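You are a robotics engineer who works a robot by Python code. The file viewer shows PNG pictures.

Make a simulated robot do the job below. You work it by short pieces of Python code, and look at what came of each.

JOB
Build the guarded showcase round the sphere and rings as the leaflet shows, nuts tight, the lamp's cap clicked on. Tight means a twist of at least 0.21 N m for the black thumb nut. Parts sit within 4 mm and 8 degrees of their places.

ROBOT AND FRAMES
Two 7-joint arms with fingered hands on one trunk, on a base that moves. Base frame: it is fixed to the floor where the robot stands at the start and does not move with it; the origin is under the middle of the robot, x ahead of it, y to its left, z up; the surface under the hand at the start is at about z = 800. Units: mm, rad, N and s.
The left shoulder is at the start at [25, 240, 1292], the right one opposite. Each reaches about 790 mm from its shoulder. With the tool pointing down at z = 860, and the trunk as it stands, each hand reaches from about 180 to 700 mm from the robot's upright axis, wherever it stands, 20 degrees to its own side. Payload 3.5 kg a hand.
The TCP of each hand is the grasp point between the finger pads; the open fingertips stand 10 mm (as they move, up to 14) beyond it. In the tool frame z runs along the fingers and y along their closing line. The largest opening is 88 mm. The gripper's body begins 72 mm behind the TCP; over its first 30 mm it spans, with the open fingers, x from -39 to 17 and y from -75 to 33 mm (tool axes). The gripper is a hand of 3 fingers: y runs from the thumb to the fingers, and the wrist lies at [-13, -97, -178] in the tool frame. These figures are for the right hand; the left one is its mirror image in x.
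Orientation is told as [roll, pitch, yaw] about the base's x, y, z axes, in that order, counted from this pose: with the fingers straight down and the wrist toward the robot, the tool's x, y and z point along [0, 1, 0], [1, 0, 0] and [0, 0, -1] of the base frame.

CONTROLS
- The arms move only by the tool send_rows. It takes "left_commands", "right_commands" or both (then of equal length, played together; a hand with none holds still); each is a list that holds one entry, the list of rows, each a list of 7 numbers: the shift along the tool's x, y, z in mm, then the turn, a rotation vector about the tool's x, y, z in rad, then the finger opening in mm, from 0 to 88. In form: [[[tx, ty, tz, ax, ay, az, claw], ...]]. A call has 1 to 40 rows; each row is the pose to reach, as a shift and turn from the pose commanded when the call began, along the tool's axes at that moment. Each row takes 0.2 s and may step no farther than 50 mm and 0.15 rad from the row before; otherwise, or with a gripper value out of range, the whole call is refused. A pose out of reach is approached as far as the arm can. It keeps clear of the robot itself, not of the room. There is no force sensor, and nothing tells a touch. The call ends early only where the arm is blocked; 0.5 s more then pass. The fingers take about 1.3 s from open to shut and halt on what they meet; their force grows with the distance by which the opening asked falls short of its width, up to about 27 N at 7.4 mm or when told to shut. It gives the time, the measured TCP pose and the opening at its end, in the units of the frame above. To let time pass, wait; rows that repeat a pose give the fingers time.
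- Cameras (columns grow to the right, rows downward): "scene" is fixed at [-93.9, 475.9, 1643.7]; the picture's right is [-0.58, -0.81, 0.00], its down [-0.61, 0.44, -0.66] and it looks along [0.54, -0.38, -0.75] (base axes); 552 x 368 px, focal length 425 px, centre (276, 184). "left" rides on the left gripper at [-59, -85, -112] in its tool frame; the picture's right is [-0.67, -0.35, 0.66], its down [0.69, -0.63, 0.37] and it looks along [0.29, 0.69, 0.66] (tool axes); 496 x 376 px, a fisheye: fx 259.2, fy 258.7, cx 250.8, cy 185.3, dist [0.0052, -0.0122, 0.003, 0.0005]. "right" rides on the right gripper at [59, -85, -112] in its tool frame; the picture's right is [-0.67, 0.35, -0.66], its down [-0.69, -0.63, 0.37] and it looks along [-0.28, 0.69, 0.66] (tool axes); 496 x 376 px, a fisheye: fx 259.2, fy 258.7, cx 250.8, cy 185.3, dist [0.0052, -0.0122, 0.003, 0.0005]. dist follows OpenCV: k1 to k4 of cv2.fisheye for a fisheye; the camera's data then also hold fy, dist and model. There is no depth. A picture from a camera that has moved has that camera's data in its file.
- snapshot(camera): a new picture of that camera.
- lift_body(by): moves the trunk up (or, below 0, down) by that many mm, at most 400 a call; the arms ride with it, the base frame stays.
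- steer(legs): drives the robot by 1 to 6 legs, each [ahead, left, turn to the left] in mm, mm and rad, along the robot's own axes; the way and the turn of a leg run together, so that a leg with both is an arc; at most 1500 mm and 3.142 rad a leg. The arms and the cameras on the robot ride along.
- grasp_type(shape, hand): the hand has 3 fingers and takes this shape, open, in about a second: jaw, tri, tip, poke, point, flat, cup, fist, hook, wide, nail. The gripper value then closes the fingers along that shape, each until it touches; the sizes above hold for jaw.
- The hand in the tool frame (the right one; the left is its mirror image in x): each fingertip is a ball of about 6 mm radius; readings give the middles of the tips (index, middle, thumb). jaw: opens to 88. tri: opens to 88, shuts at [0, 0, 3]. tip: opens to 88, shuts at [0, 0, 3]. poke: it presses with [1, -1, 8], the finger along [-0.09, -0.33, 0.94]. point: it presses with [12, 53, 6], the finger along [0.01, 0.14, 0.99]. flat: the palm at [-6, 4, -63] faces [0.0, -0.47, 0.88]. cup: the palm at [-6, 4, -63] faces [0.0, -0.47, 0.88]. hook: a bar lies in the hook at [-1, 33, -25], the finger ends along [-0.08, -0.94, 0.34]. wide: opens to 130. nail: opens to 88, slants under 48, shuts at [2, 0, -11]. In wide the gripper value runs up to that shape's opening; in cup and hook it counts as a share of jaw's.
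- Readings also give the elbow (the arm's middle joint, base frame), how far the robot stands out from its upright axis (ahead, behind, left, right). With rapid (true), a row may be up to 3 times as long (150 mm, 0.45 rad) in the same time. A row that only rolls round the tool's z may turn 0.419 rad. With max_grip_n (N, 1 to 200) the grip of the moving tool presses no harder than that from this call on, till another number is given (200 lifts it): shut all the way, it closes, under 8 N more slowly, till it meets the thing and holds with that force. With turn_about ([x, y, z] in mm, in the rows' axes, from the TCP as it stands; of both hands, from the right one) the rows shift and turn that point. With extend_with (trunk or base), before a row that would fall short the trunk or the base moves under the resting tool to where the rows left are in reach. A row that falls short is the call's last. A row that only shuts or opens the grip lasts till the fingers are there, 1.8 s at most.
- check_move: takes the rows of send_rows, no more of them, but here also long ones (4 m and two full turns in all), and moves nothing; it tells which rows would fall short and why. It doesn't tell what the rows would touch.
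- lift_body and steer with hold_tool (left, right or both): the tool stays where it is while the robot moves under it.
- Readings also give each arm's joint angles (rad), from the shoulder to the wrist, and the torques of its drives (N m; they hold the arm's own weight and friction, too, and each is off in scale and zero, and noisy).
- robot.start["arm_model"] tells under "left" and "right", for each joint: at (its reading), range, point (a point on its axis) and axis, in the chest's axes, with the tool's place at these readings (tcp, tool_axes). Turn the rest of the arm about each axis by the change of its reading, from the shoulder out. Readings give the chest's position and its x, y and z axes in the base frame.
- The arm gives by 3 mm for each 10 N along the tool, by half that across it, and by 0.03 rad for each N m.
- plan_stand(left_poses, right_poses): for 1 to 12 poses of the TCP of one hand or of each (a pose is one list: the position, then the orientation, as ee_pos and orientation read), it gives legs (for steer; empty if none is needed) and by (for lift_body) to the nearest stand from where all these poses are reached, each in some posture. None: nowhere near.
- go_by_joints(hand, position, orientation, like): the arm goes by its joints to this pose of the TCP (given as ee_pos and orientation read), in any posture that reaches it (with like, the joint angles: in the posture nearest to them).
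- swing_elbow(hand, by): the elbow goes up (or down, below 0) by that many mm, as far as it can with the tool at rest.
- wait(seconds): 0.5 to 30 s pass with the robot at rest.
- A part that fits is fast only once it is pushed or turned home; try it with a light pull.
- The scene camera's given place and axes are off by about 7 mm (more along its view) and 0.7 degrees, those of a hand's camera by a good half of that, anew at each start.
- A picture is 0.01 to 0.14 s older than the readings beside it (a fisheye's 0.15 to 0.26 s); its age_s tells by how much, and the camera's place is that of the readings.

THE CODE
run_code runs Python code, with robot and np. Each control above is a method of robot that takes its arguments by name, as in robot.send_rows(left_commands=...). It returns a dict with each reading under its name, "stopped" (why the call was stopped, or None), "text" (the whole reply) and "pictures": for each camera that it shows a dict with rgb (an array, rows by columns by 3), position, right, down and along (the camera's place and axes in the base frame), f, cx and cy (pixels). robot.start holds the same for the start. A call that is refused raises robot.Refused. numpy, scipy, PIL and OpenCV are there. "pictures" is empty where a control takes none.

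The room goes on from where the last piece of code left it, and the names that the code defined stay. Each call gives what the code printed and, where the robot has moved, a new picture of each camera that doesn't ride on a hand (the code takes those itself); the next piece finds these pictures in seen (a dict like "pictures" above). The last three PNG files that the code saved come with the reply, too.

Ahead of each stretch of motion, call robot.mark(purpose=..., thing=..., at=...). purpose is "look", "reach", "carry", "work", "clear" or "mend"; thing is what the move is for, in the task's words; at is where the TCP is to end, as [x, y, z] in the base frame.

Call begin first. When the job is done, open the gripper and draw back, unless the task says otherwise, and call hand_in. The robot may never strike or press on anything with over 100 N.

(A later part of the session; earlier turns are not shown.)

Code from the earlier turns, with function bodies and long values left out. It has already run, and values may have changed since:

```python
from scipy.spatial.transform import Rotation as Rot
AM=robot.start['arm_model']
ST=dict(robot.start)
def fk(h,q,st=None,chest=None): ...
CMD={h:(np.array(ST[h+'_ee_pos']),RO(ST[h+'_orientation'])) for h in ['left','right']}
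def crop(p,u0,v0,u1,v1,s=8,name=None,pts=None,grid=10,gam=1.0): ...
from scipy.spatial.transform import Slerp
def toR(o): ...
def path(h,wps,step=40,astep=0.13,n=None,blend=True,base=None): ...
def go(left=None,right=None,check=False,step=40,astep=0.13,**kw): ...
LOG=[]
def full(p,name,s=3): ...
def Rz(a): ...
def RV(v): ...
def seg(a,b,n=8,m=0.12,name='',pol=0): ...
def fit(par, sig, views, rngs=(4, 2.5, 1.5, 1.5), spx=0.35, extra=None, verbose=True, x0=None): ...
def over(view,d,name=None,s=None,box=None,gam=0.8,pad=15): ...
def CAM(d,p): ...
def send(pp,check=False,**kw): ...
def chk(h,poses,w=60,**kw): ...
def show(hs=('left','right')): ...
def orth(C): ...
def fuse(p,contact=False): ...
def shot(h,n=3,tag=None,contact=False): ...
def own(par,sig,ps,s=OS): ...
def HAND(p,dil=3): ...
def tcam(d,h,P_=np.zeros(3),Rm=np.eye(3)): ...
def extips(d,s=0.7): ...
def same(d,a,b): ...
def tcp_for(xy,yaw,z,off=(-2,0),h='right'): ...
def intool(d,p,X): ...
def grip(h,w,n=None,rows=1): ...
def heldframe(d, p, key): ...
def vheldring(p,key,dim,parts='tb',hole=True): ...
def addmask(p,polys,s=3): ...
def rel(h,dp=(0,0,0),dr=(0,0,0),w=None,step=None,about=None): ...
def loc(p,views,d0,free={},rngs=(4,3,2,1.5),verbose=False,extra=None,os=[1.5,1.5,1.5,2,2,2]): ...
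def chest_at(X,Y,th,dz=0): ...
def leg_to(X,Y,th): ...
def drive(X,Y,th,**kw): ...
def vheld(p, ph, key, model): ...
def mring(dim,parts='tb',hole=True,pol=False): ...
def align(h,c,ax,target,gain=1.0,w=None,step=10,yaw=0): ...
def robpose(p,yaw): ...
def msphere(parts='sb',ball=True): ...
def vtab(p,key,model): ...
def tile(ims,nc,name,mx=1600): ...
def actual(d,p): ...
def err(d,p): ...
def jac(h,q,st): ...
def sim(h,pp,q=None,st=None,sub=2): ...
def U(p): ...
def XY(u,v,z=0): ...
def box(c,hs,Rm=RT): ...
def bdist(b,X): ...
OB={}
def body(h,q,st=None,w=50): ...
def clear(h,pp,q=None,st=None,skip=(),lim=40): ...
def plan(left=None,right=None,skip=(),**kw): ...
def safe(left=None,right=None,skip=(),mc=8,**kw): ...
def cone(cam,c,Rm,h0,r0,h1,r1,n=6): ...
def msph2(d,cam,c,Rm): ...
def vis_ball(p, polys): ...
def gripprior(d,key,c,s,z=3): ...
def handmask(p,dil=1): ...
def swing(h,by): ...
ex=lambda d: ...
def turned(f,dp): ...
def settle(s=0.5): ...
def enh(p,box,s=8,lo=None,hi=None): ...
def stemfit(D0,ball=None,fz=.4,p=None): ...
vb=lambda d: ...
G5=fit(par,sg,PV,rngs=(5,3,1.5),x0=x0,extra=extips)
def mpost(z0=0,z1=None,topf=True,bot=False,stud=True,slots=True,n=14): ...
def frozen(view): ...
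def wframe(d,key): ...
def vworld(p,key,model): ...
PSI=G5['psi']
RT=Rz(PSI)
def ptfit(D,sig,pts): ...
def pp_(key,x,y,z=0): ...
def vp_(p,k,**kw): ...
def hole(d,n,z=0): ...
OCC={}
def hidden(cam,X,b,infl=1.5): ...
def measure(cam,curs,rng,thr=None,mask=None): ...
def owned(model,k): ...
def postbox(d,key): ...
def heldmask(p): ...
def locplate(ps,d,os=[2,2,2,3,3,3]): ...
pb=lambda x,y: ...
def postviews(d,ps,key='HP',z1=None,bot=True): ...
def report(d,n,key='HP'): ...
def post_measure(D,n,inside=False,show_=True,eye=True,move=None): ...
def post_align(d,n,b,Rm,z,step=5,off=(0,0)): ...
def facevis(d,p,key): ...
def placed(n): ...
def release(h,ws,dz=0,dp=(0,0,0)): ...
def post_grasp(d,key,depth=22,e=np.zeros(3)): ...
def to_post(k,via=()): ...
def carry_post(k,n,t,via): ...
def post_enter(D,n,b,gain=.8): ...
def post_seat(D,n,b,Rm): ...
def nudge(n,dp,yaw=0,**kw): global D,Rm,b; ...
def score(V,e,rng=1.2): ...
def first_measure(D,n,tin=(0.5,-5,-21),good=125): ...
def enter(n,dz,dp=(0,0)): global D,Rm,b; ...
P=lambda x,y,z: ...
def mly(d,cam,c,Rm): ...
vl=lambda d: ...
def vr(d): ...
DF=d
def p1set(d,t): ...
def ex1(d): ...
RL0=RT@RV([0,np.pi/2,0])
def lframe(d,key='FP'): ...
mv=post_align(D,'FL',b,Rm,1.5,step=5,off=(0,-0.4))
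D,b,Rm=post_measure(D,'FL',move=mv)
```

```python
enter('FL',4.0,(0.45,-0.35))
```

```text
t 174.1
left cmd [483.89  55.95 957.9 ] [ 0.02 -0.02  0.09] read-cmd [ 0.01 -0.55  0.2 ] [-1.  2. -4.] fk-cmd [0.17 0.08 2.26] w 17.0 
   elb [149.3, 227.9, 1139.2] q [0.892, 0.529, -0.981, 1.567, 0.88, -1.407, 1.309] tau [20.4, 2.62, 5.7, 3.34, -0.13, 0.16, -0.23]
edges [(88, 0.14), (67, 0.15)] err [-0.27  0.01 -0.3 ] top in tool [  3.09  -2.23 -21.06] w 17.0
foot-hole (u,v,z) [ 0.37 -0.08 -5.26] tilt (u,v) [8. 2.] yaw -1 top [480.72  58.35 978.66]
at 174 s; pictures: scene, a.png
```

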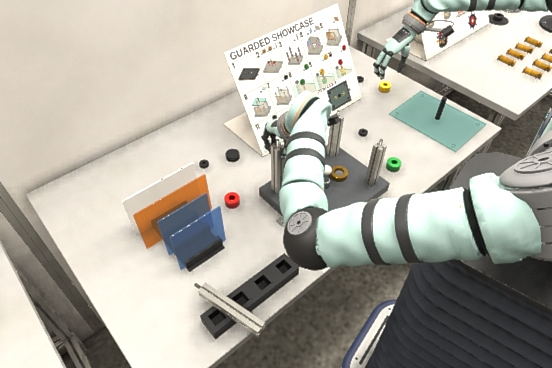

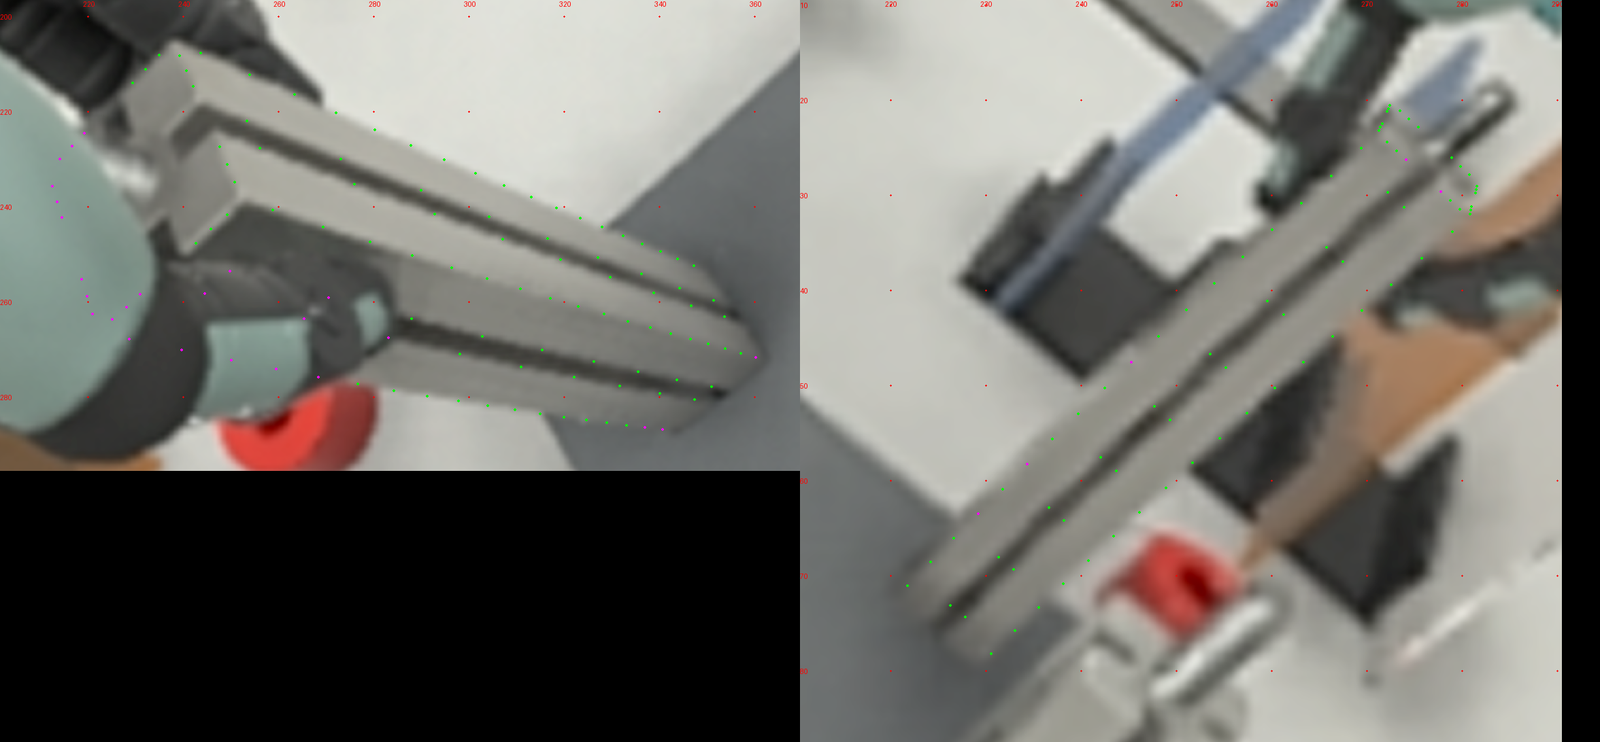

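```python
robot.mark(purpose='work',thing='post, pressed into its socket',at=(CMD['left'][0]-[0,0,23]).tolist())
D,b,Rm=post_seat(D,'FL',b+[0,0,1.2],Rm)
robot.mark(purpose='clear',thing='post',at=(CMD['left'][0]+[0,0,66]).tolist())
p0,Rm0=CMD['left']
send({'left':[(p0+[0,0,2],Rm0,26.),(p0+[0,0,3],Rm0,38.),(p0+[0,0,7],Rm0,44.)]},max_grip_n=200);show(['left'])
p=shot('left');crop(p,200,185,370,300,7,'b.png');print(ST['left_fingertips'])
```

```text
t 175.4
left cmd [483.21  55.74 934.16] [ 0.02 -0.02  0.09] read-cmd [-0.71 -0.14  3.34] [-2. -0. -2.] fk-cmd [-1.87 -1.44  6.43] w 17.1 
   elb [149.5, 224.9, 1128.8] q [0.866, 0.51, -0.998, 1.525, 0.826, -1.346, 1.29] tau [16.61, 1.44, 3.57, 1.6, 0.38, 0.08, -0.29]
edges [(85, 0.11), (57, 0.13)] err [-1.41 -0.66  4.68] top in tool [  2.86  -2.45 -22.24] w 17.3
foot-hole (u,v,z) [ -0.51  -0.63 -22.85] tilt (u,v) [-0. -1.] yaw 18 top [478.69  57.19 961.08]
t 177.0
left cmd [483.21  55.74 941.16] [ 0.02 -0.02  0.09] read-cmd [-1.01  0.76 -0.66] [-2.  2. -2.] fk-cmd [-3.26  0.22  1.5 ] w 33.3 
   elb [145.8, 224.0, 1130.9] q [0.867, 0.515, -0.995, 1.538, 0.836, -1.361, 1.295] tau [19.64, 1.55, 5.33, 2.54, 0.07, 0.19, -0.27]
[[-5.5, 23.8, 4.1], [9.6, 23.5, 3.5], [-1.1, -26.2, 3.0]]
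at 177 s; pictures: scene, a.png, b.png
```

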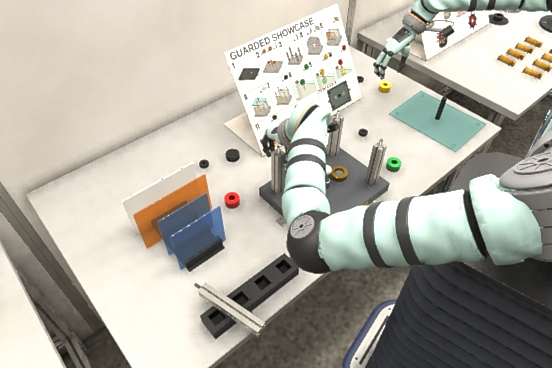

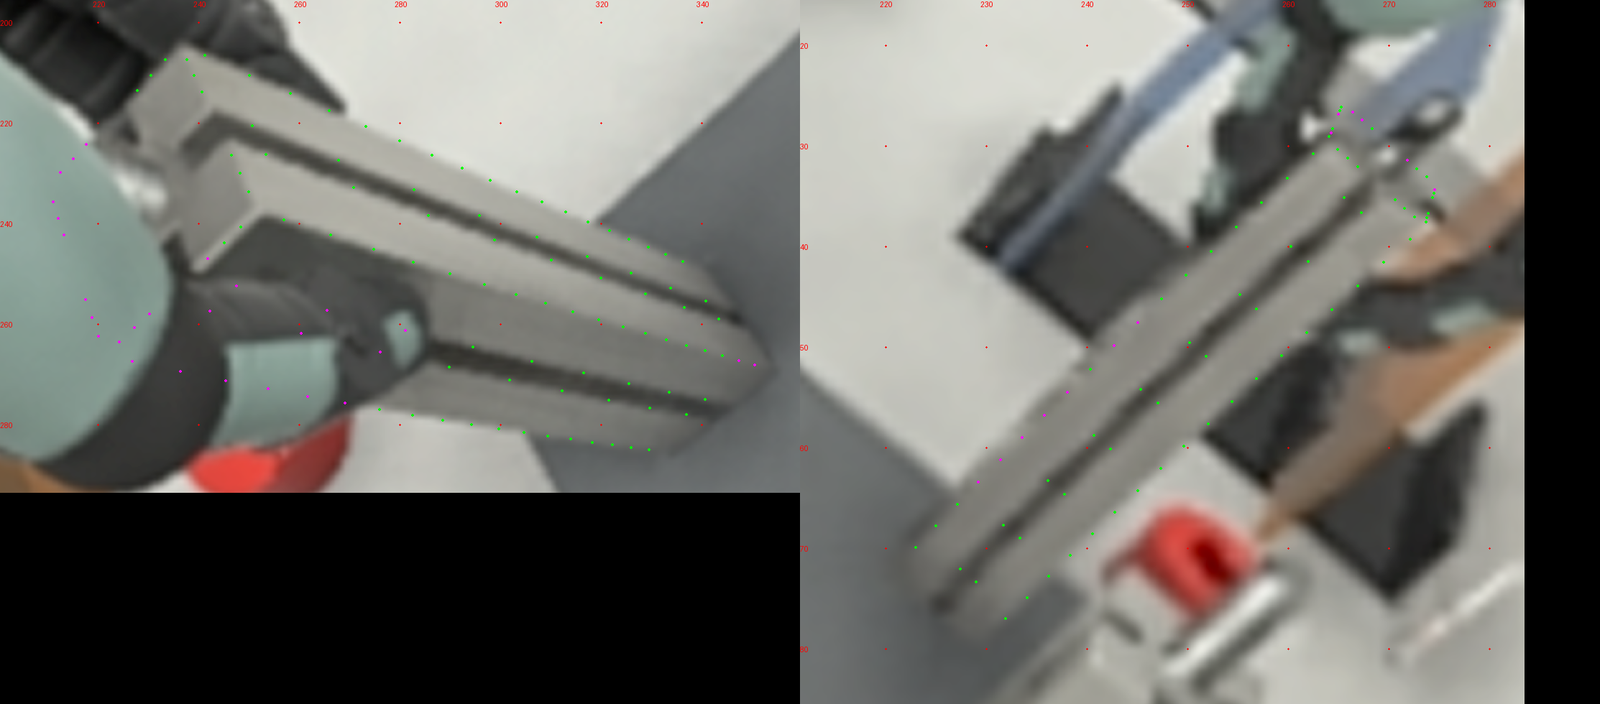

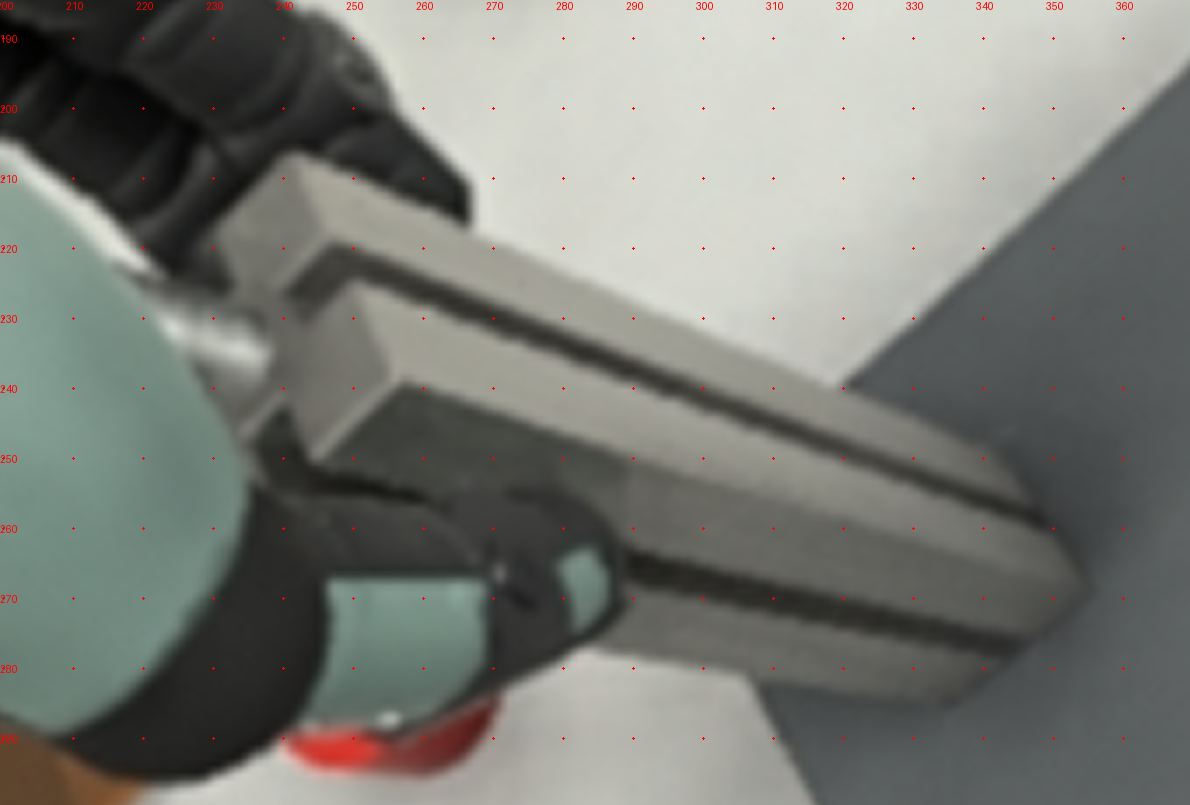

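```python
placed('FL')
print(np.round(AM['left']['range'],2),np.round(AM['right']['range'],2))
```

```text
[[-1.15  2.97]
 [-0.4   2.57]
 [-2.57  2.57]
 [ 0.03  2.51]
 [-2.86  2.86]
 [-2.86  2.86]
 [-3.    3.  ]] [[-1.15  2.97]
 [-0.4   2.57]
 [-2.57  2.57]
 [ 0.03  2.51]
 [-2.86  2.86]
 [-2.86  2.86]
 [-3.    3.  ]]
at 177 s; pictures: none, as the robot has not moved
```

```python
def stand(X,Y,th,dz=0,q=None):
    c,C=chest_at(X,Y,th,dz);s=dict(ST);s['chest position']=c;s['chest axes']=C.T
    if q:
        for h in q:s[h+'_joint angles']=q[h]
    return s
def trial(h,wps,st=None,base=None,q=None,skip=(),tag='',**kw):
    st=st or ST;pp=path(h,wps,base=base or CMD[h],**kw);o=sim(h,pp,q,st);lo,hi=np.array(AM[h]['range']).T
    e=[];sw=[]
    for (qq,pts),(p,Rt,_) in zip(o,pp):
        pf,Rf,_=fk(h,qq,st);e.append(np.linalg.norm(pf-p)+100*Rot.from_matrix(Rt@Rf.T).magnitude());sw.append(np.linalg.norm(pts[5]-pts[1]))
    Q=np.array([x[0] for x in o]);mg=np.minimum(Q-lo,hi-Q).min(0)
    print(tag,len(pp),'rows; max err',round(max(e),1),'at',int(np.argmax(e)),'sw',round(min(sw)),round(max(sw)),'margins',np.round(mg,2),'maxstep',round(float(abs(np.diff(Q,axis=0)).max()),2) if len(Q)>1 else 0)
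    m,qe=clear(h,pp,q,st,skip);return qe,(pp[-1][0],pp[-1][1])
cF,RF=lframe(DF);axF=RF[:,2]*[1,1,0];axF/=np.linalg.norm(axF);yF=np.arctan2(axF[1],axF[0]);cF=np.r_[cF[:2],840.3]
OB['rack']=box(XY(301.5,245,814),[26,122,14.5])
def fgrasp(sg,lean,s=45):
    # sg=+1: tool y to the left of the stud direction
    Rt=RV(np.cross([0,0,1.],axF)*lean)@toR(yF+sg*np.pi/2);return cF-axF*s,Rt
Rpost=np.c_[-np.array([0,0,1.]),np.cross([0,0,1.],axF),axF]
for sg in(1,-1):
  for lean in(0,0.45):
    g,Rt=fgrasp(sg,lean);p0,Rm0=CMD['left']
    qe,bs=trial('left',[(p0+[0,0,60],Rm0),(g+[20,-20,130],Rt),(g-Rt[:,2]*50,Rt),(g,Rt)],tag='sg%d lean%.2f'%(sg,lean),skip=('fallen','postFL'))
    for k in range(4):
        Rn=Rz(PSI+k*np.pi/2)@Rpost.T@Rt;gn=hole(G5,'NL',130-45)
        print('   k',k,'tool z',np.round(RT.T@Rn[:,2],2),end=' ')
        trial('left',[(g+[0,0,50],Rt),(g*.5+gn*.5+[30,0,130],Slerp([0,1],Rot.from_matrix([Rt,Rn]))(.6).as_matrix()),(gn+[0,0,50],Rn),(gn,Rn)],base=bs,q=qe,skip=('fallen',))
```

```text
sg1 lean0.00 20 rows; max err 0.5 at 16 sw 410 495 margins [1.53 0.66 1.59 0.71 1.53 0.04 0.07] maxstep 0.49
  left elbow z min 1041 end [  30.54  222.22 1050.02] q [ 0.38  0.49 -0.34  1.34  0.72 -2.17  2.61] | clear {'pb1': (31, 'cam', 19)}
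   k 0 tool z [ 1. -0.  0.]  16 rows; max err 199.8 at 14 sw 333 485 margins [0.52 0.19 1.93 0.37 1.05 0.46 0.  ] maxstep 0.67
  left elbow z min 991 end [-178.74  -19.83 1022.12] q [-0.54 -0.06 -0.49  1.7  -1.4  -0.73  3.  ] | clear {}
   k 1 tool z [0. 1. 0.]  19 rows; max err 286.9 at 18 sw 418 485 margins [1.21 0.   2.27 0.75 1.61 0.24 0.  ] maxstep 0.33
  left elbow z min 1015 end [  11.    -46.95 1018.55] q [ 0.06 -0.4  -0.3   1.76 -1.26 -2.09  3.  ] | clear {}
   k 2 tool z [-1.  0.  0.]  27 rows; max err 465.5 at 26 sw 450 584 margins [1.53 0.   1.16 0.44 0.9  0.09 0.  ] maxstep 0.81
  left elbow z min 1036 end [  88.89   -9.21 1036.68] q [ 0.42 -0.4   0.5   1.6  -1.96 -2.68  3.  ] | clear {'postFL': (-16, 'wrist', 11), 'sphere': (30, 'wrist', 15), 'plate': (-39, 'wrist', 17), 'table': (-17, 'wrist', 18), 'rack': (7, 'thumbroot', 17)}
   k 3 tool z [-0. -1.  0.]  21 rows; max err 0.5 at 2 sw 361 508 margins [1.14 0.6  2.27 0.49 0.59 0.47 0.38] maxstep 0.23
  left elbow z min 999 end [-30.79 131.25 998.57] q [ 0.09  0.2  -0.07  1.26  2.28 -1.34  0.1 ] | clear {'rack': (29, 'wrist', 20)}
sg1 lean0.45 21 rows; max err 0.5 at 0 sw 435 564 margins [1.84 0.92 1.22 0.76 0.73 0.09 0.  ] maxstep 0.2
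  left elbow z min 1138 end [ 140.76  248.91 1149.4 ] q [ 0.92  0.62 -1.24  0.79  1.61 -2.1   2.59] | clear {'pb1': (-19, 'cam', 20), 'pb2': (24, 'cam', 19)}
   k 0 tool z [ 0.9   0.   -0.43]  16 rows; max err 247.7 at 15 sw 428 554 margins [0.86 0.62 0.   0.8  0.76 0.56 0.01] maxstep 0.75
  left elbow z min 1159 end [ 245.07   77.99 1410.88] q [ 2.05  0.22 -2.57  1.47  2.1  -0.72  2.99] | clear {'pb1': (-14, 'cam', 0), 'pb2': (32, 'cam', 0)}
   k 1 tool z [ 0.    0.9  -0.43]  19 rows; max err 338.4 at 16 sw 510 588 margins [1.3  0.41 0.   0.   0.   0.54 0.  ] maxstep 0.58
  left elbow z min 1152 end [ 217.26   88.39 1151.73] q [ 1.21  0.02 -2.57  0.03  2.86 -1.66  3.  ] | clear {'pb1': (-15, 'cam', 0), 'pb2': (32, 'cam', 0), 'postFL': (37, 'flange', 17)}
   k 2 tool z [-0.9   0.   -0.43]  27 rows; max err 860.5 at 24 sw 541 588 margins [1.19 0.   0.   0.   0.   0.05 0.02] maxstep 0.74
  left elbow z min 1016 end [  30.68  -48.97 1025.13] q [ 0.35 -0.4  -2.57  0.03  2.46 -2.23  1.63] | clear {'pb1': (-15, 'cam', 0), 'pb2': (30, 'cam', 4), 'plate': (-46, 'wrist', 12), 'table': (-54, 'wrist', 15), 'rack': (-5, 'palm', 11)}
   k 3 tool z [-0.   -0.9  -0.43]  21 rows; max err 0.5 at 2 sw 363 554 margins [1.36 1.08 1.33 0.5  0.82 0.57 0.22] maxstep 0.38
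  left elbow z min 1059 end [ -42.92  255.31 1059.23] q [ 0.2   0.7  -0.63  1.63  2.04 -0.6   0.09] | clear {'pb1': (-14, 'cam', 0), 'pb2': (32, 'cam', 0)}
sg-1 lean0.00 16 rows; max err 0.3 at 1 sw 423 565 margins [1.76 0.92 1.59 0.74 0.45 1.29 1.57] maxstep 0.31
  left elbow z min 1138 end [  48.41  303.82 1139.68] q [ 0.62  0.86 -0.72  0.77  2.33 -1.54 -1.43] | clear {}
   k 0 tool z [1. 0. 0.]  16 rows; max err 0.2 at 1 sw 358 556 margins [0.89 0.22 1.85 0.48 0.51 1.31 0.03] maxstep 0.49
  left elbow z min 994 end [-93.62  -2.97 997.39] q [-0.25 -0.18  0.08  1.7   1.86 -1.24 -2.97] | clear {'table': (33, 'cam', 15), 'rack': (37, 'cam', 15)}
   k 1 tool z [0. 1. 0.]  19 rows; max err 0.2 at 17 sw 325 556 margins [1.59 0.37 1.4  0.34 0.52 0.4  1.64] maxstep 0.3
  left elbow z min 1019 end [  75.24   59.23 1019.68] q [ 0.44 -0.03 -1.17  1.15 -0.22 -2.39  1.15] | clear {'postNR': (34, 'wrist', 18), 'table': (31, 'cam', 18), 'plate': (36, 'cam', 18), 'sphere': (33, 'knuckle', 18)}
   k 2 tool z [-1.  0.  0.]  27 rows; max err 145.8 at 24 sw 418 590 margins [1.51 0.03 0.01 0.   0.   0.   0.71] maxstep 0.66
  left elbow z min 1111 end [ 205.73   -6.23 1146.51] q [ 1.23 -0.3  -2.56  0.22  2.86 -2.86  2.29] | clear {'postFL': (18, 'flange', 21), 'sphere': (-13, 'cam', 26), 'postFR': (22, 'wrist', 26), 'postNR': (14, 'wrist', 24), 'plate': (36, 'cam', 24)}
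   k 3 tool z [-0. -1.  0.]  21 rows; max err 269.6 at 20 sw 534 589 margins [1.61 0.36 1.85 0.   0.02 0.   0.  ] maxstep 0.53
  left elbow z min 1074 end [ 251.28   55.35 1233.2 ] q [ 1.36 -0.04 -0.5   0.03  2.84 -2.86 -3.  ] | clear {'pb1': (-3, 'wrist', 17), 'pb2': (34, 'wrist', 17), 'postFL': (17, 'thumbroot', 18)}
sg-1 lean0.45 17 rows; max err 42.7 at 16 sw 436 585 margins [1.93 0.92 1.21 0.41 0.   0.55 1.67] maxstep 0.38
  left elbow z min 1138 end [ 114.97  283.19 1166.67] q [ 0.91  0.78 -1.35  0.47  2.86 -1.81 -1.2 ] | clear {}
   k 0 tool z [ 0.9  -0.   -0.43]  16 rows; max err 40.9 at 1 sw 339 584 margins [1.33 1.19 1.25 0.4  0.   0.9  1.72] maxstep 0.38
  left elbow z min 1074 end [ -60.69  272.66 1074.27] q [ 0.19  0.81 -0.87  1.95  0.66 -0.21 -1.21] | clear {}
   k 1 tool z [ 0.    0.9  -0.43]  19 rows; max err 35.1 at 0 sw 335 584 margins [1.59 0.57 0.65 0.38 0.   0.01 0.42] maxstep 0.4
  left elbow z min 1156 end [ 214.18  121.91 1155.58] q [ 1.15  0.17 -1.86  1.54  1.6  -2.84  2.46] | clear {}
   k 2 tool z [-0.9   0.   -0.43]  27 rows; max err 127.3 at 24 sw 458 590 margins [1.3  0.   0.2  0.   0.   0.   0.23] maxstep 0.62
  left elbow z min 1136 end [ 221.05    9.47 1166.74] q [ 1.3  -0.22 -2.37  0.25  2.86 -2.86  2.78] | clear {'postFL': (26, 'flange', 26), 'postFR': (11, 'wrist', 24), 'sphere': (-2, 'cam', 25), 'postNR': (9, 'cam', 24)}
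   k 3 tool z [-0.   -0.9  -0.43]  21 rows; max err 112.8 at 14 sw 545 590 margins [1.7  0.53 1.25 0.2  0.   0.   0.9 ] maxstep 0.69
  left elbow z min 1048 end [ 153.56  170.71 1098.38] q [ 0.78  0.27 -0.45  0.67  2.86 -2.86 -2.11] | clear {'pb1': (26, 'cam', 17)}
at 177 s; pictures: none, as the robot has not moved
```

```python
g,Rt=fgrasp(-1,0.25,45);g=g-Rt@np.array([2,-1.5,2.5]);p0,Rm0=CMD['left']
wps=[(p0+[0,0,62],Rm0,44,30),(p0+[-40,70,66],Slerp([0,1],Rot.from_matrix([Rm0,Rt]))(.25).as_matrix()),(g-Rt[:,2]*120+[0,-15,10],Rt),(g-Rt[:,2]*45,Rt,44,30)]
qe,bs=trial('left',wps+[(g,Rt)],skip=('fallen','postFL'))
Rn=Rz(PSI)@Rpost.T@Rt;gn=hole(G5,'NL',130-45)
trial('left',[(g+[0,0,50],Rt),(g*.5+gn*.5+[30,0,130],Slerp([0,1],Rot.from_matrix([Rt,Rn]))(.6).as_matrix()),(gn+[0,0,50],Rn),(gn,Rn)],base=bs,q=qe,skip=('fallen',))
print(chk('left',[(g,Rt),(gn+[0,0,50],Rn),(gn,Rn)]))
robot.mark(purpose='mend',thing='fallen post',at=g.tolist())
safe(left=wps,skip=('fallen','postFL'),mc=5);settle()
p=shot('left',4);heldmask(p);handmask(p);full(p,'a.png');print(p['id'])
```

```text
18 rows; max err 8.6 at 17 sw 431 589 margins [1.9  0.92 1.55 0.25 0.26 0.84 1.64] maxstep 0.28
  left elbow z min 1136 end [ 125.09  266.68 1153.75] q [ 0.87  0.69 -1.01  0.28  2.6  -1.84 -1.36] | clear {}
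 16 rows; max err 0.4 at 0 sw 346 590 margins [1.21 1.07 1.56 0.16 0.23 0.94 1.23] maxstep 0.52
  left elbow z min 1064 end [ -71.35  263.39 1066.05] q [ 0.14  0.78 -0.9   1.87  0.89  0.07 -1.77] | clear {}
left hand would fall short: row 1 (row 1: the arm is stretched; short by 10.0 mm and 0.035 rad; another posture of the arm reaches the last pose; with extend_with the robot looks for a place from which the rows are in reach)
17 rows: every row is in reach
  left elbow z min 1136 end [ 129.2   273.62 1169.4 ] q [ 0.9   0.71 -0.75  0.32  2.43 -1.99 -1.21] | clear {}
t 181.7
left cmd [303.76 342.32 886.82] [-0.25  0.   -1.22] read-cmd [-1.16  0.38  1.08] [ 2. -3. -1.] fk-cmd [-2.16  1.37  2.1 ] w 43.2 
   elb [111.1, 283.8, 1165.6] q [0.848, 0.756, -0.723, 0.45, 2.421, -1.976, -1.157] tau [19.28, 6.11, 2.4, 1.1, 0.48, -0.09, -0.25]
170
at 182 s; pictures: scene, a.png
```

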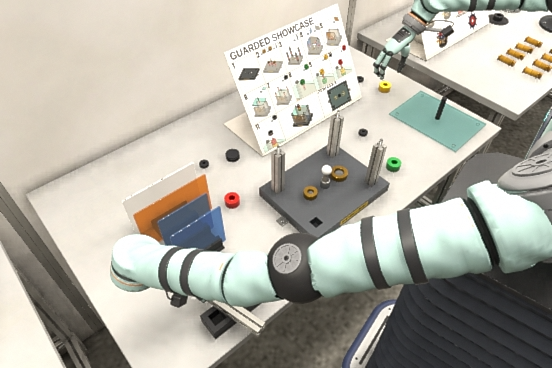

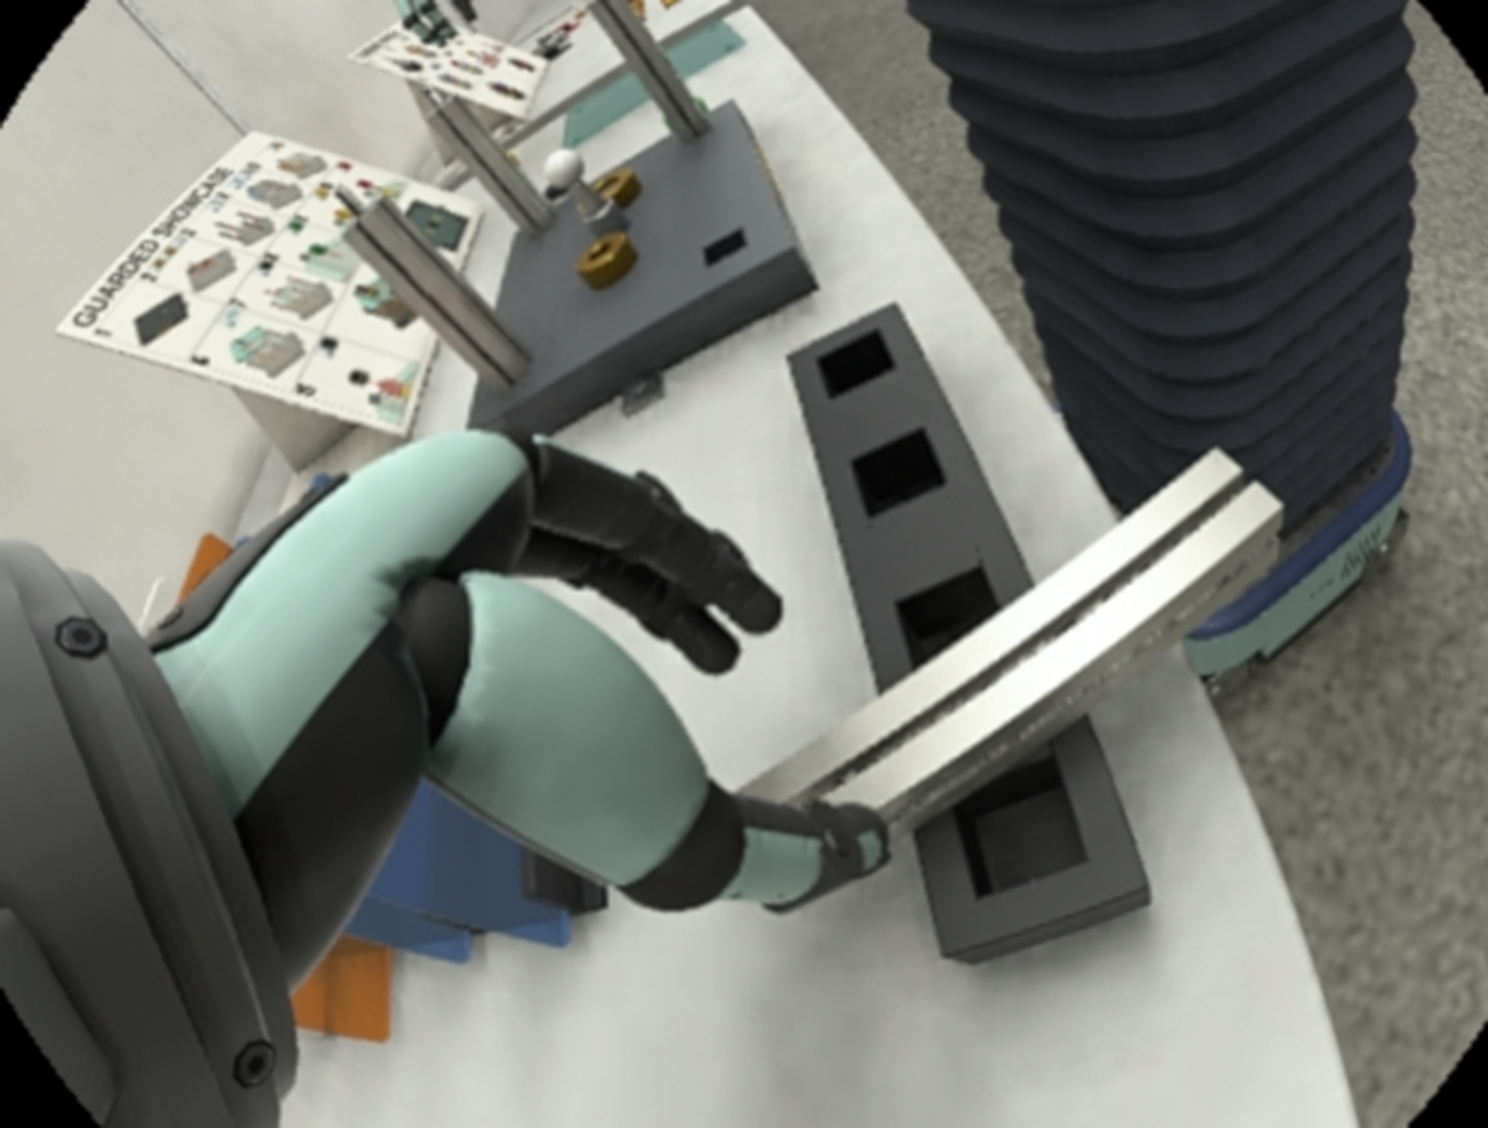

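```python
Lp=D['PL'];ap=D['Pa']
d=dict(DF);d['o%d'%p['id']]=np.zeros(6);OCC.pop('FP',None)
for n in('FR','NR','FL'):print(n in str(OCC.keys()),end=' ')
d=locplate([p],d);print('err',err(d,p))
def vly(d):
    c,Rm=lframe(d);T=lambda x,y,z:c+Rm@np.array([x,y,z],float)
    return CAM(d,p),mly(d,None,c,Rm)+[seg(T(ap,ap,-50),T(ap,ap,-Lp),10),seg(T(-ap,ap,-Lp),T(ap,ap,-Lp),4)]
d=fit(d,dict(FP=[3,3,.7],FP_a=[10,10,30]),[vly],rngs=(5,3,2,1.5));over(vly,d,'a.png');DF2=d;eF=err(d,p)
cF,RF=lframe(DF2);axF=RF[:,2]*[1,1,0];axF/=np.linalg.norm(axF);yF=np.arctan2(axF[1],axF[0]);print(cF,yF)
for lean in(.2,.15,.1,.05):
    g,Rt=fgrasp(-1,lean,45);g=g-Rt@np.array([2,-1.5,2.5])-eF;print(lean,g,chk('left',[(g,Rt)]))
```

```text
True True True err [-1.54  3.66  1.04]
n/med px [(71, 0.08)]
  FP [336.44 358.79 840.37] ± [0.34 0.33 0.56]
  FP_a [ -8.91  17.73 247.91] ± [4.7  5.88 3.12]
[336.44 358.79 840.37] 0.339642733922511
0.2 [294.67 338.24 842.18] every row is in reach
0.15 [294.54 338.19 842.1 ] every row is in reach
0.1 [294.41 338.14 842.02] every row is in reach
0.05 [294.29 338.1  841.93] every row is in reach
at 182 s; pictures: scene, a.png
```

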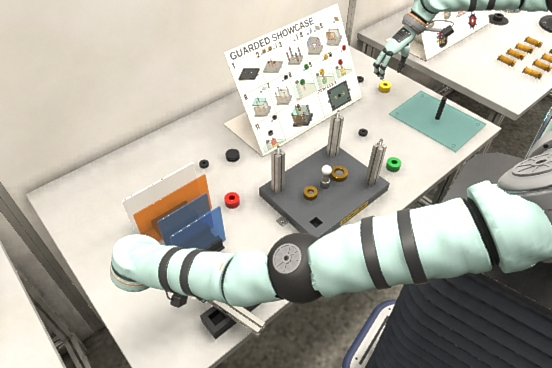

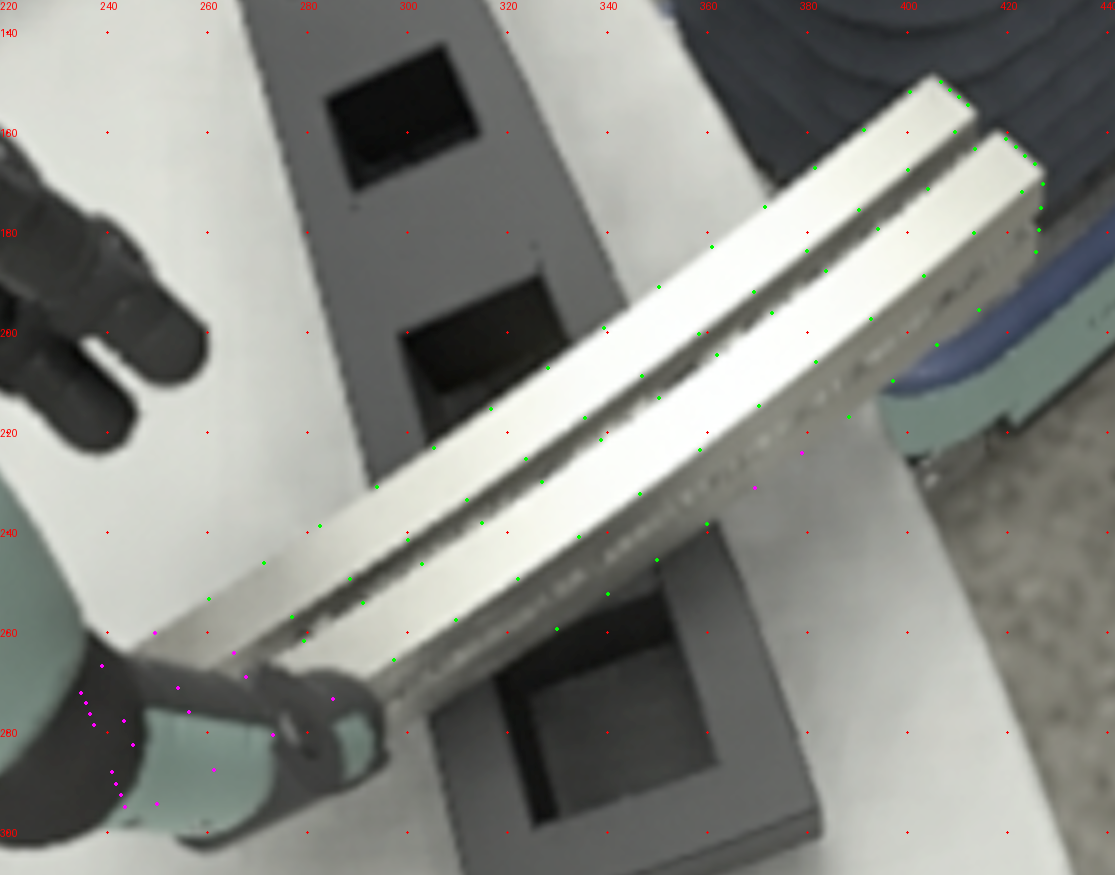

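```python
g,Rt=fgrasp(-1,0.17,45);g=g-Rt@np.array([2,-1.5,2.5])-eF+[0,0,.5]
go(left=[(g-Rt[:,2]*20,Rt,44,18),(g,Rt,42,12)]);settle()
p=shot('left',4);heldmask(p);handmask(p);d=dict(DF2);d=loc(p,[vly],d,os=[3,3,1.5,4,4,6],rngs=(5,3,2,1.5))
c,Rf=lframe(d);print('grasp point in tool',intool(d,p,c-Rf[:,2]*45),'axis in tool',actual(d,p)[1].T@Rf[:,2],err(d,p));over(vly,d,'a.png');DF3=d;pF=p
```

```text
t 183.6
left cmd [294.59 338.21 842.63] [-0.17  0.   -1.23] read-cmd [-0.49  2.49  1.57] [1. 0. 0.] fk-cmd [-2.15  2.09  2.35] w 42.0 
   elb [100.1, 282.6, 1143.9] q [0.771, 0.726, -0.693, 0.445, 2.334, -1.822, -1.337] tau [19.21, 6.3, 1.89, 1.54, 0.37, 0.0, -0.25]
grasp point in tool [ 1.41 -0.04  2.99] axis in tool [ 0.99  0.   -0.15] [-1.37  5.25  1.78]
at 184 s; pictures: scene, a.png
```

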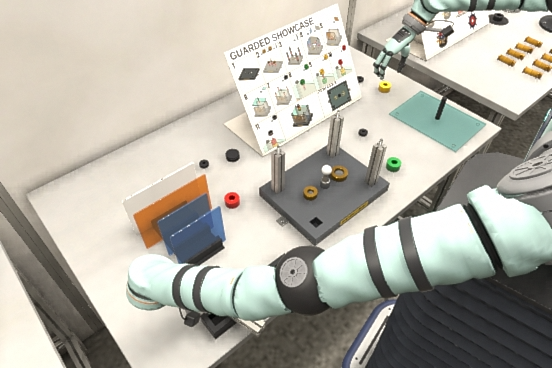

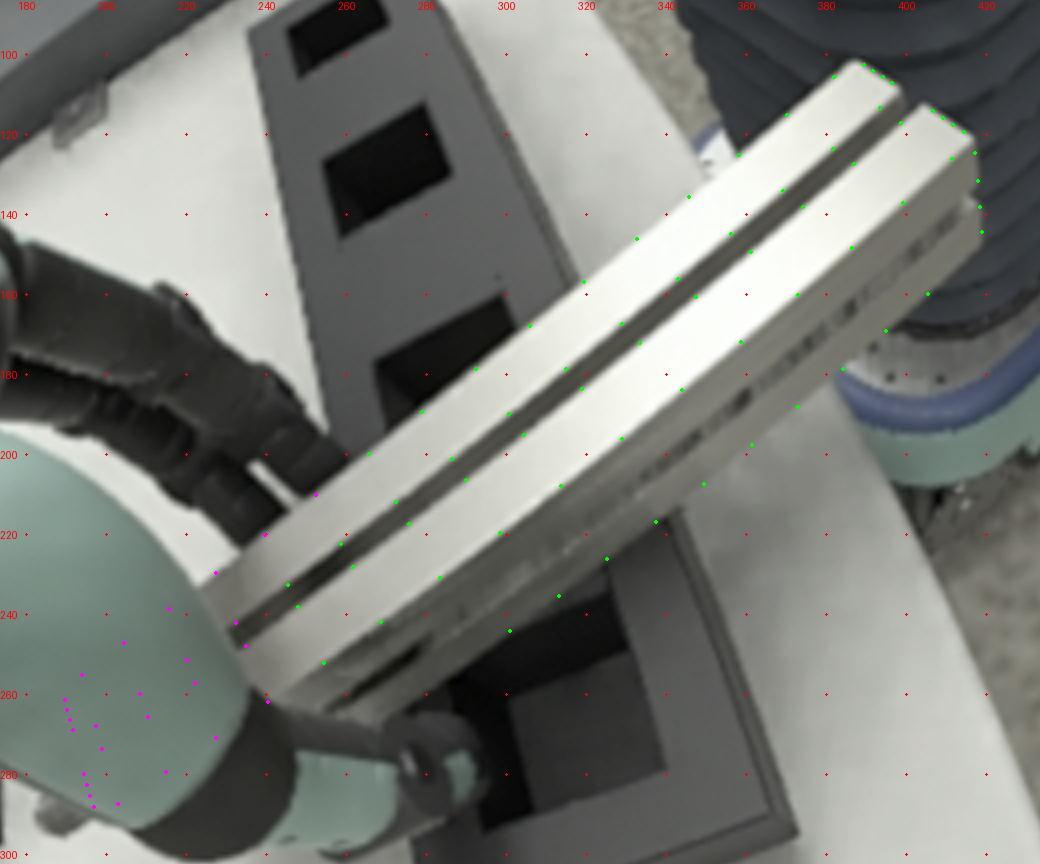

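```python
p0,Rm0=CMD['left']
send({'left':[(p0+Rm0@[0,.7,1.2],Rm0,34.)]},max_grip_n=11);grip('left',0,11)
OB.pop('fallen',None);p0,Rm0=CMD['left']
robot.mark(purpose='carry',thing='fallen post',at=hole(G5,'NL',85).tolist())
go(left=[(p0+[6,-2,35],Rm0,0,12)]);settle();print(ST['left_fingertips'])
p=shot('left',4);full(p,'a.png')
```

```text
grip left 22.5 [[-4.6, 17.0, 2.6], [10.0, 12.4, 3.7], [0.2, -21.0, 2.4]]
t 187.1
left cmd [300.63 335.48 876.45] [-0.17  0.   -1.23] read-cmd [-0.43  0.22  1.55] [ 2. -2. -2.] fk-cmd [-0.75  1.52  2.83] w 19.8 
   elb [73.7, 300.9, 1150.0] q [0.728, 0.827, -0.679, 0.698, 2.36, -1.831, -1.169] tau [19.87, 6.98, 3.9, 1.41, 0.61, -0.05, -0.24]
[[-5.4, 13.7, 2.9], [8.5, 13.9, 1.6], [0.5, -18.5, 2.4]]
at 188 s; pictures: scene, a.png
```

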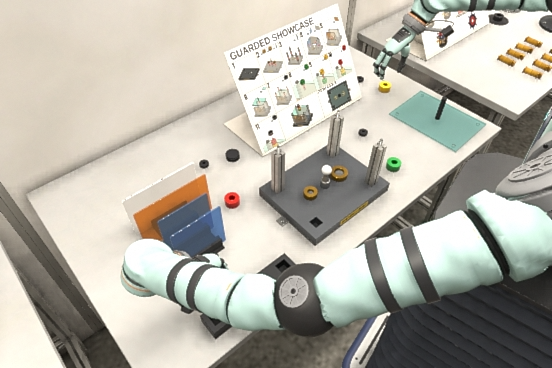

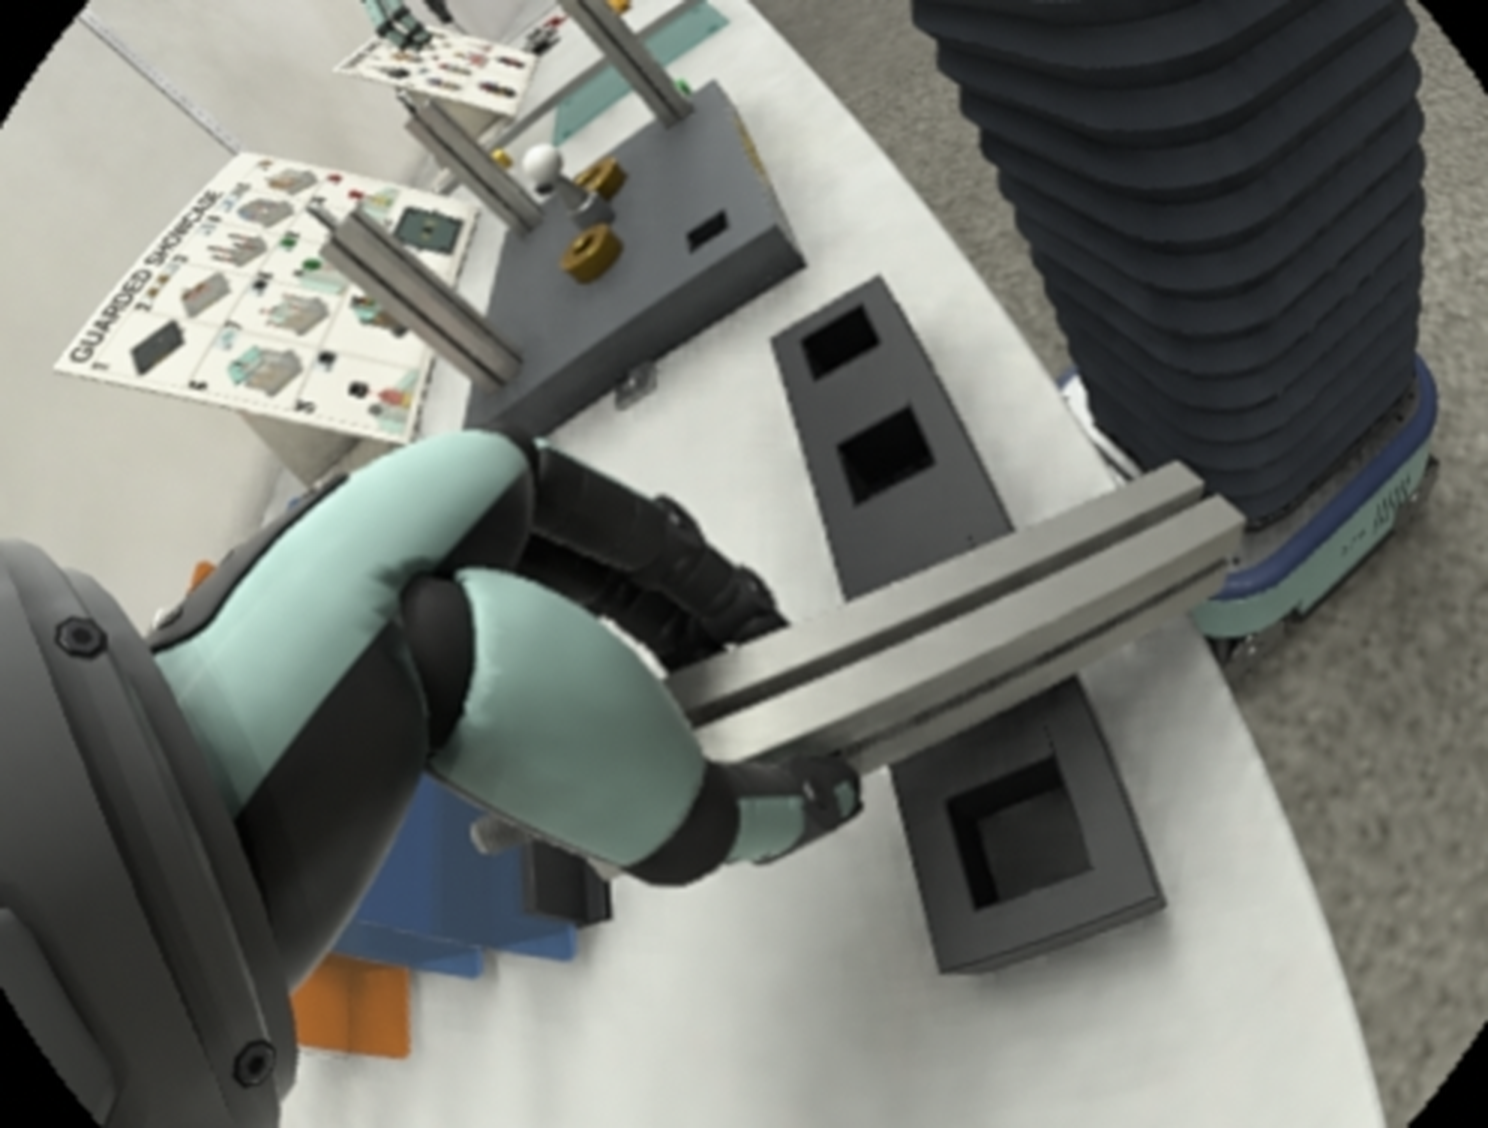

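```python
handmask(p);heldmask(p);handmask(p)
def tframe(d,p,key='TP'):
    P_,Rm=actual(d,p);Rr=Rm@RV(np.array(d[key+'_a'])/1000)@TR0;return P_+Rm@np.array(d[key])+Rr[:,2]*45,Rr
TR0=np.array([[0,0,1.],[0,-1,0],[1,0,0]])  # post axes in tool axes: z_post=+x_tool, x_post=+z_tool
d=dict(DF3);d['o%d'%p['id']]=np.zeros(6)
def vtp(d):
    c,Rm=tframe(d,p);T=lambda x,y,z:c+Rm@np.array([x,y,z],float);sw=d['Psw']
    return CAM(d,p),mly(d,None,c,Rm)+[seg(T(ap,ap,-50),T(ap,ap,-Lp),10),seg(T(sw,ap,-50),T(sw,ap,-Lp),8),seg(T(-ap,ap,-Lp),T(-sw,ap,-Lp),3)]
P=lambda x,y,z:(lambda d:tframe(d,p)[0]+tframe(d,p)[1]@np.array([x,y,z],float))
d['TP']=np.array([1.4,-1,2.]);d['TP_a']=np.array([0,600.,0])
d=ptfit(d,dict(TP=3,TP_a=[100,300,100]),[(p,(1177/3-.3,460/3-.3),P(-ap,-ap,-Lp)),(p,(1243/3-.3,517/3-.3),P(-ap,ap,-Lp)),(p,(1222/3,592/3),P(ap,ap,-Lp))])
d=fit(d,dict(TP=3,TP_a=[100,100,100]),[vtp],rngs=(5,3,2,1.5));over(vtp,d,'a.png');DT=d
c,Rr=tframe(d,p);print('axis',RT.T@Rr[:,2],'top',U(c),'foot',U(c-Rr[:,2]*Lp))
for s in(60,80,100,120,155):print(s,U(c-Rr[:,2]*s+Rr[:,0]*ap))
```

```text
pt resid [-0.3  0.1  0.4  0.1 -0.1 -0.1]
n/med px [(72, 0.08)]
  TP [-0.2  -1.63  1.06] ± [0.84 0.44 0.54]
  TP_a [ 12.24 619.39 -24.2 ] ± [ 5.01 11.27  7.25]
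axis [0.87 0.24 0.44] top [367.88 319.9  895.86] foot [233.55 283.21 828.2 ]
60 [320.79 307.19 858.96]
80 [303.43 302.45 850.22]
100 [286.08 297.7  841.48]
120 [268.73 292.96 832.74]
155 [238.36 284.67 817.45]
at 188 s; pictures: a.png
```

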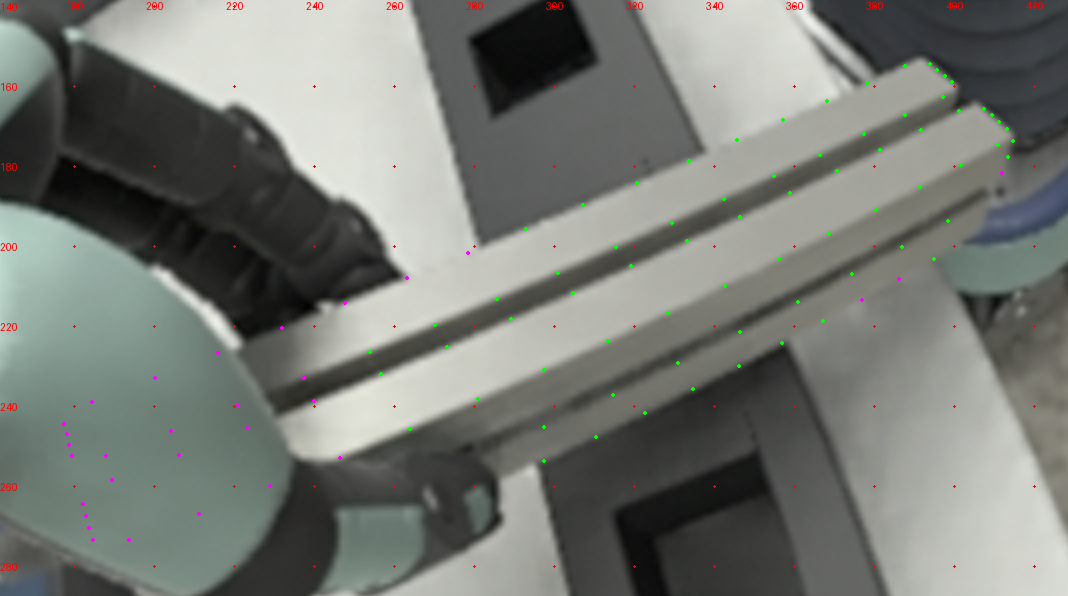

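```python
p0,Rm0=CMD['left'];c,Rr=tframe(DT,p);Ra=actual(DT,p)[1]
Rn=RT@Rr.T@Ra;print('tool z',RT.T@Rn[:,2],'tool y',RT.T@Rn[:,1])
gn=hole(G5,'NL',110+11)-Rn@DT['TP']
sl=Slerp([0,1],Rot.from_matrix([Rm0,Rn]));S=lambda t:sl(t).as_matrix()
wps=[(p0+[8,-8,32],S(.08),0,18),(p0+[22,-50,68],S(.33),0,25),((338,190,968),S(.72),0,30),((340,100,966),Rn,0,30),(gn,Rn,0,25)]
pp=path('left',wps,base=CMD['left'],astep=.1)
for q_,R_,_ in pp:
    Rq=R_@Ra.T@Rr;f=q_+R_@DT['TP']-Rq[:,2]*110;print(np.round(U(f)),end=' ')
print();ok,m=plan(left=wps,astep=.1)
if ok and m>8:
    go(left=wps,astep=.1);settle()
    pl=shot('left',4);pr=shot('right',4);full(pl,'a.png');full(pr,'b.png');print(ST['left_fingertips'])
```

```text
tool z [ 0.81 -0.   -0.58] tool y [-0.02 -1.   -0.02]
[237. 280. 834.] [243. 277. 846.] [251. 268. 853.] [260. 256. 857.] [270. 244. 861.] [280. 227. 862.] [290. 209. 861.] [300. 190. 860.] [311. 171. 861.] [322. 151. 862.] [330. 125. 859.] [339.  99. 856.] [347.  73. 855.] [346.  49. 850.] [344.  26. 843.] [342.  14. 840.] 
16 rows: every row is in reach
  left elbow z min 1032 end [ -75.04  219.48 1031.61] q [ 0.05  0.58 -0.49  2.09  1.13 -0.88 -1.37] | clear {}
t 192.0
left cmd [338.97  43.48 950.86] [ 0.95  0.02 -1.5 ] read-cmd [ 0.53 -1.98  2.24] [1. 1. 2.] fk-cmd [-1.98 -1.29  1.68] w 19.7 
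   elb [-73.9, 230.4, 1035.6] q [0.079, 0.63, -0.531, 2.096, 1.114, -0.836, -1.325] tau [8.83, 2.57, 3.91, 5.87, 0.34, 0.77, -0.32]
[[-5.4, 13.7, 2.9], [8.2, 14.9, 2.7], [0.5, -18.5, 2.4]]
at 192 s; pictures: scene, a.png, b.png
```

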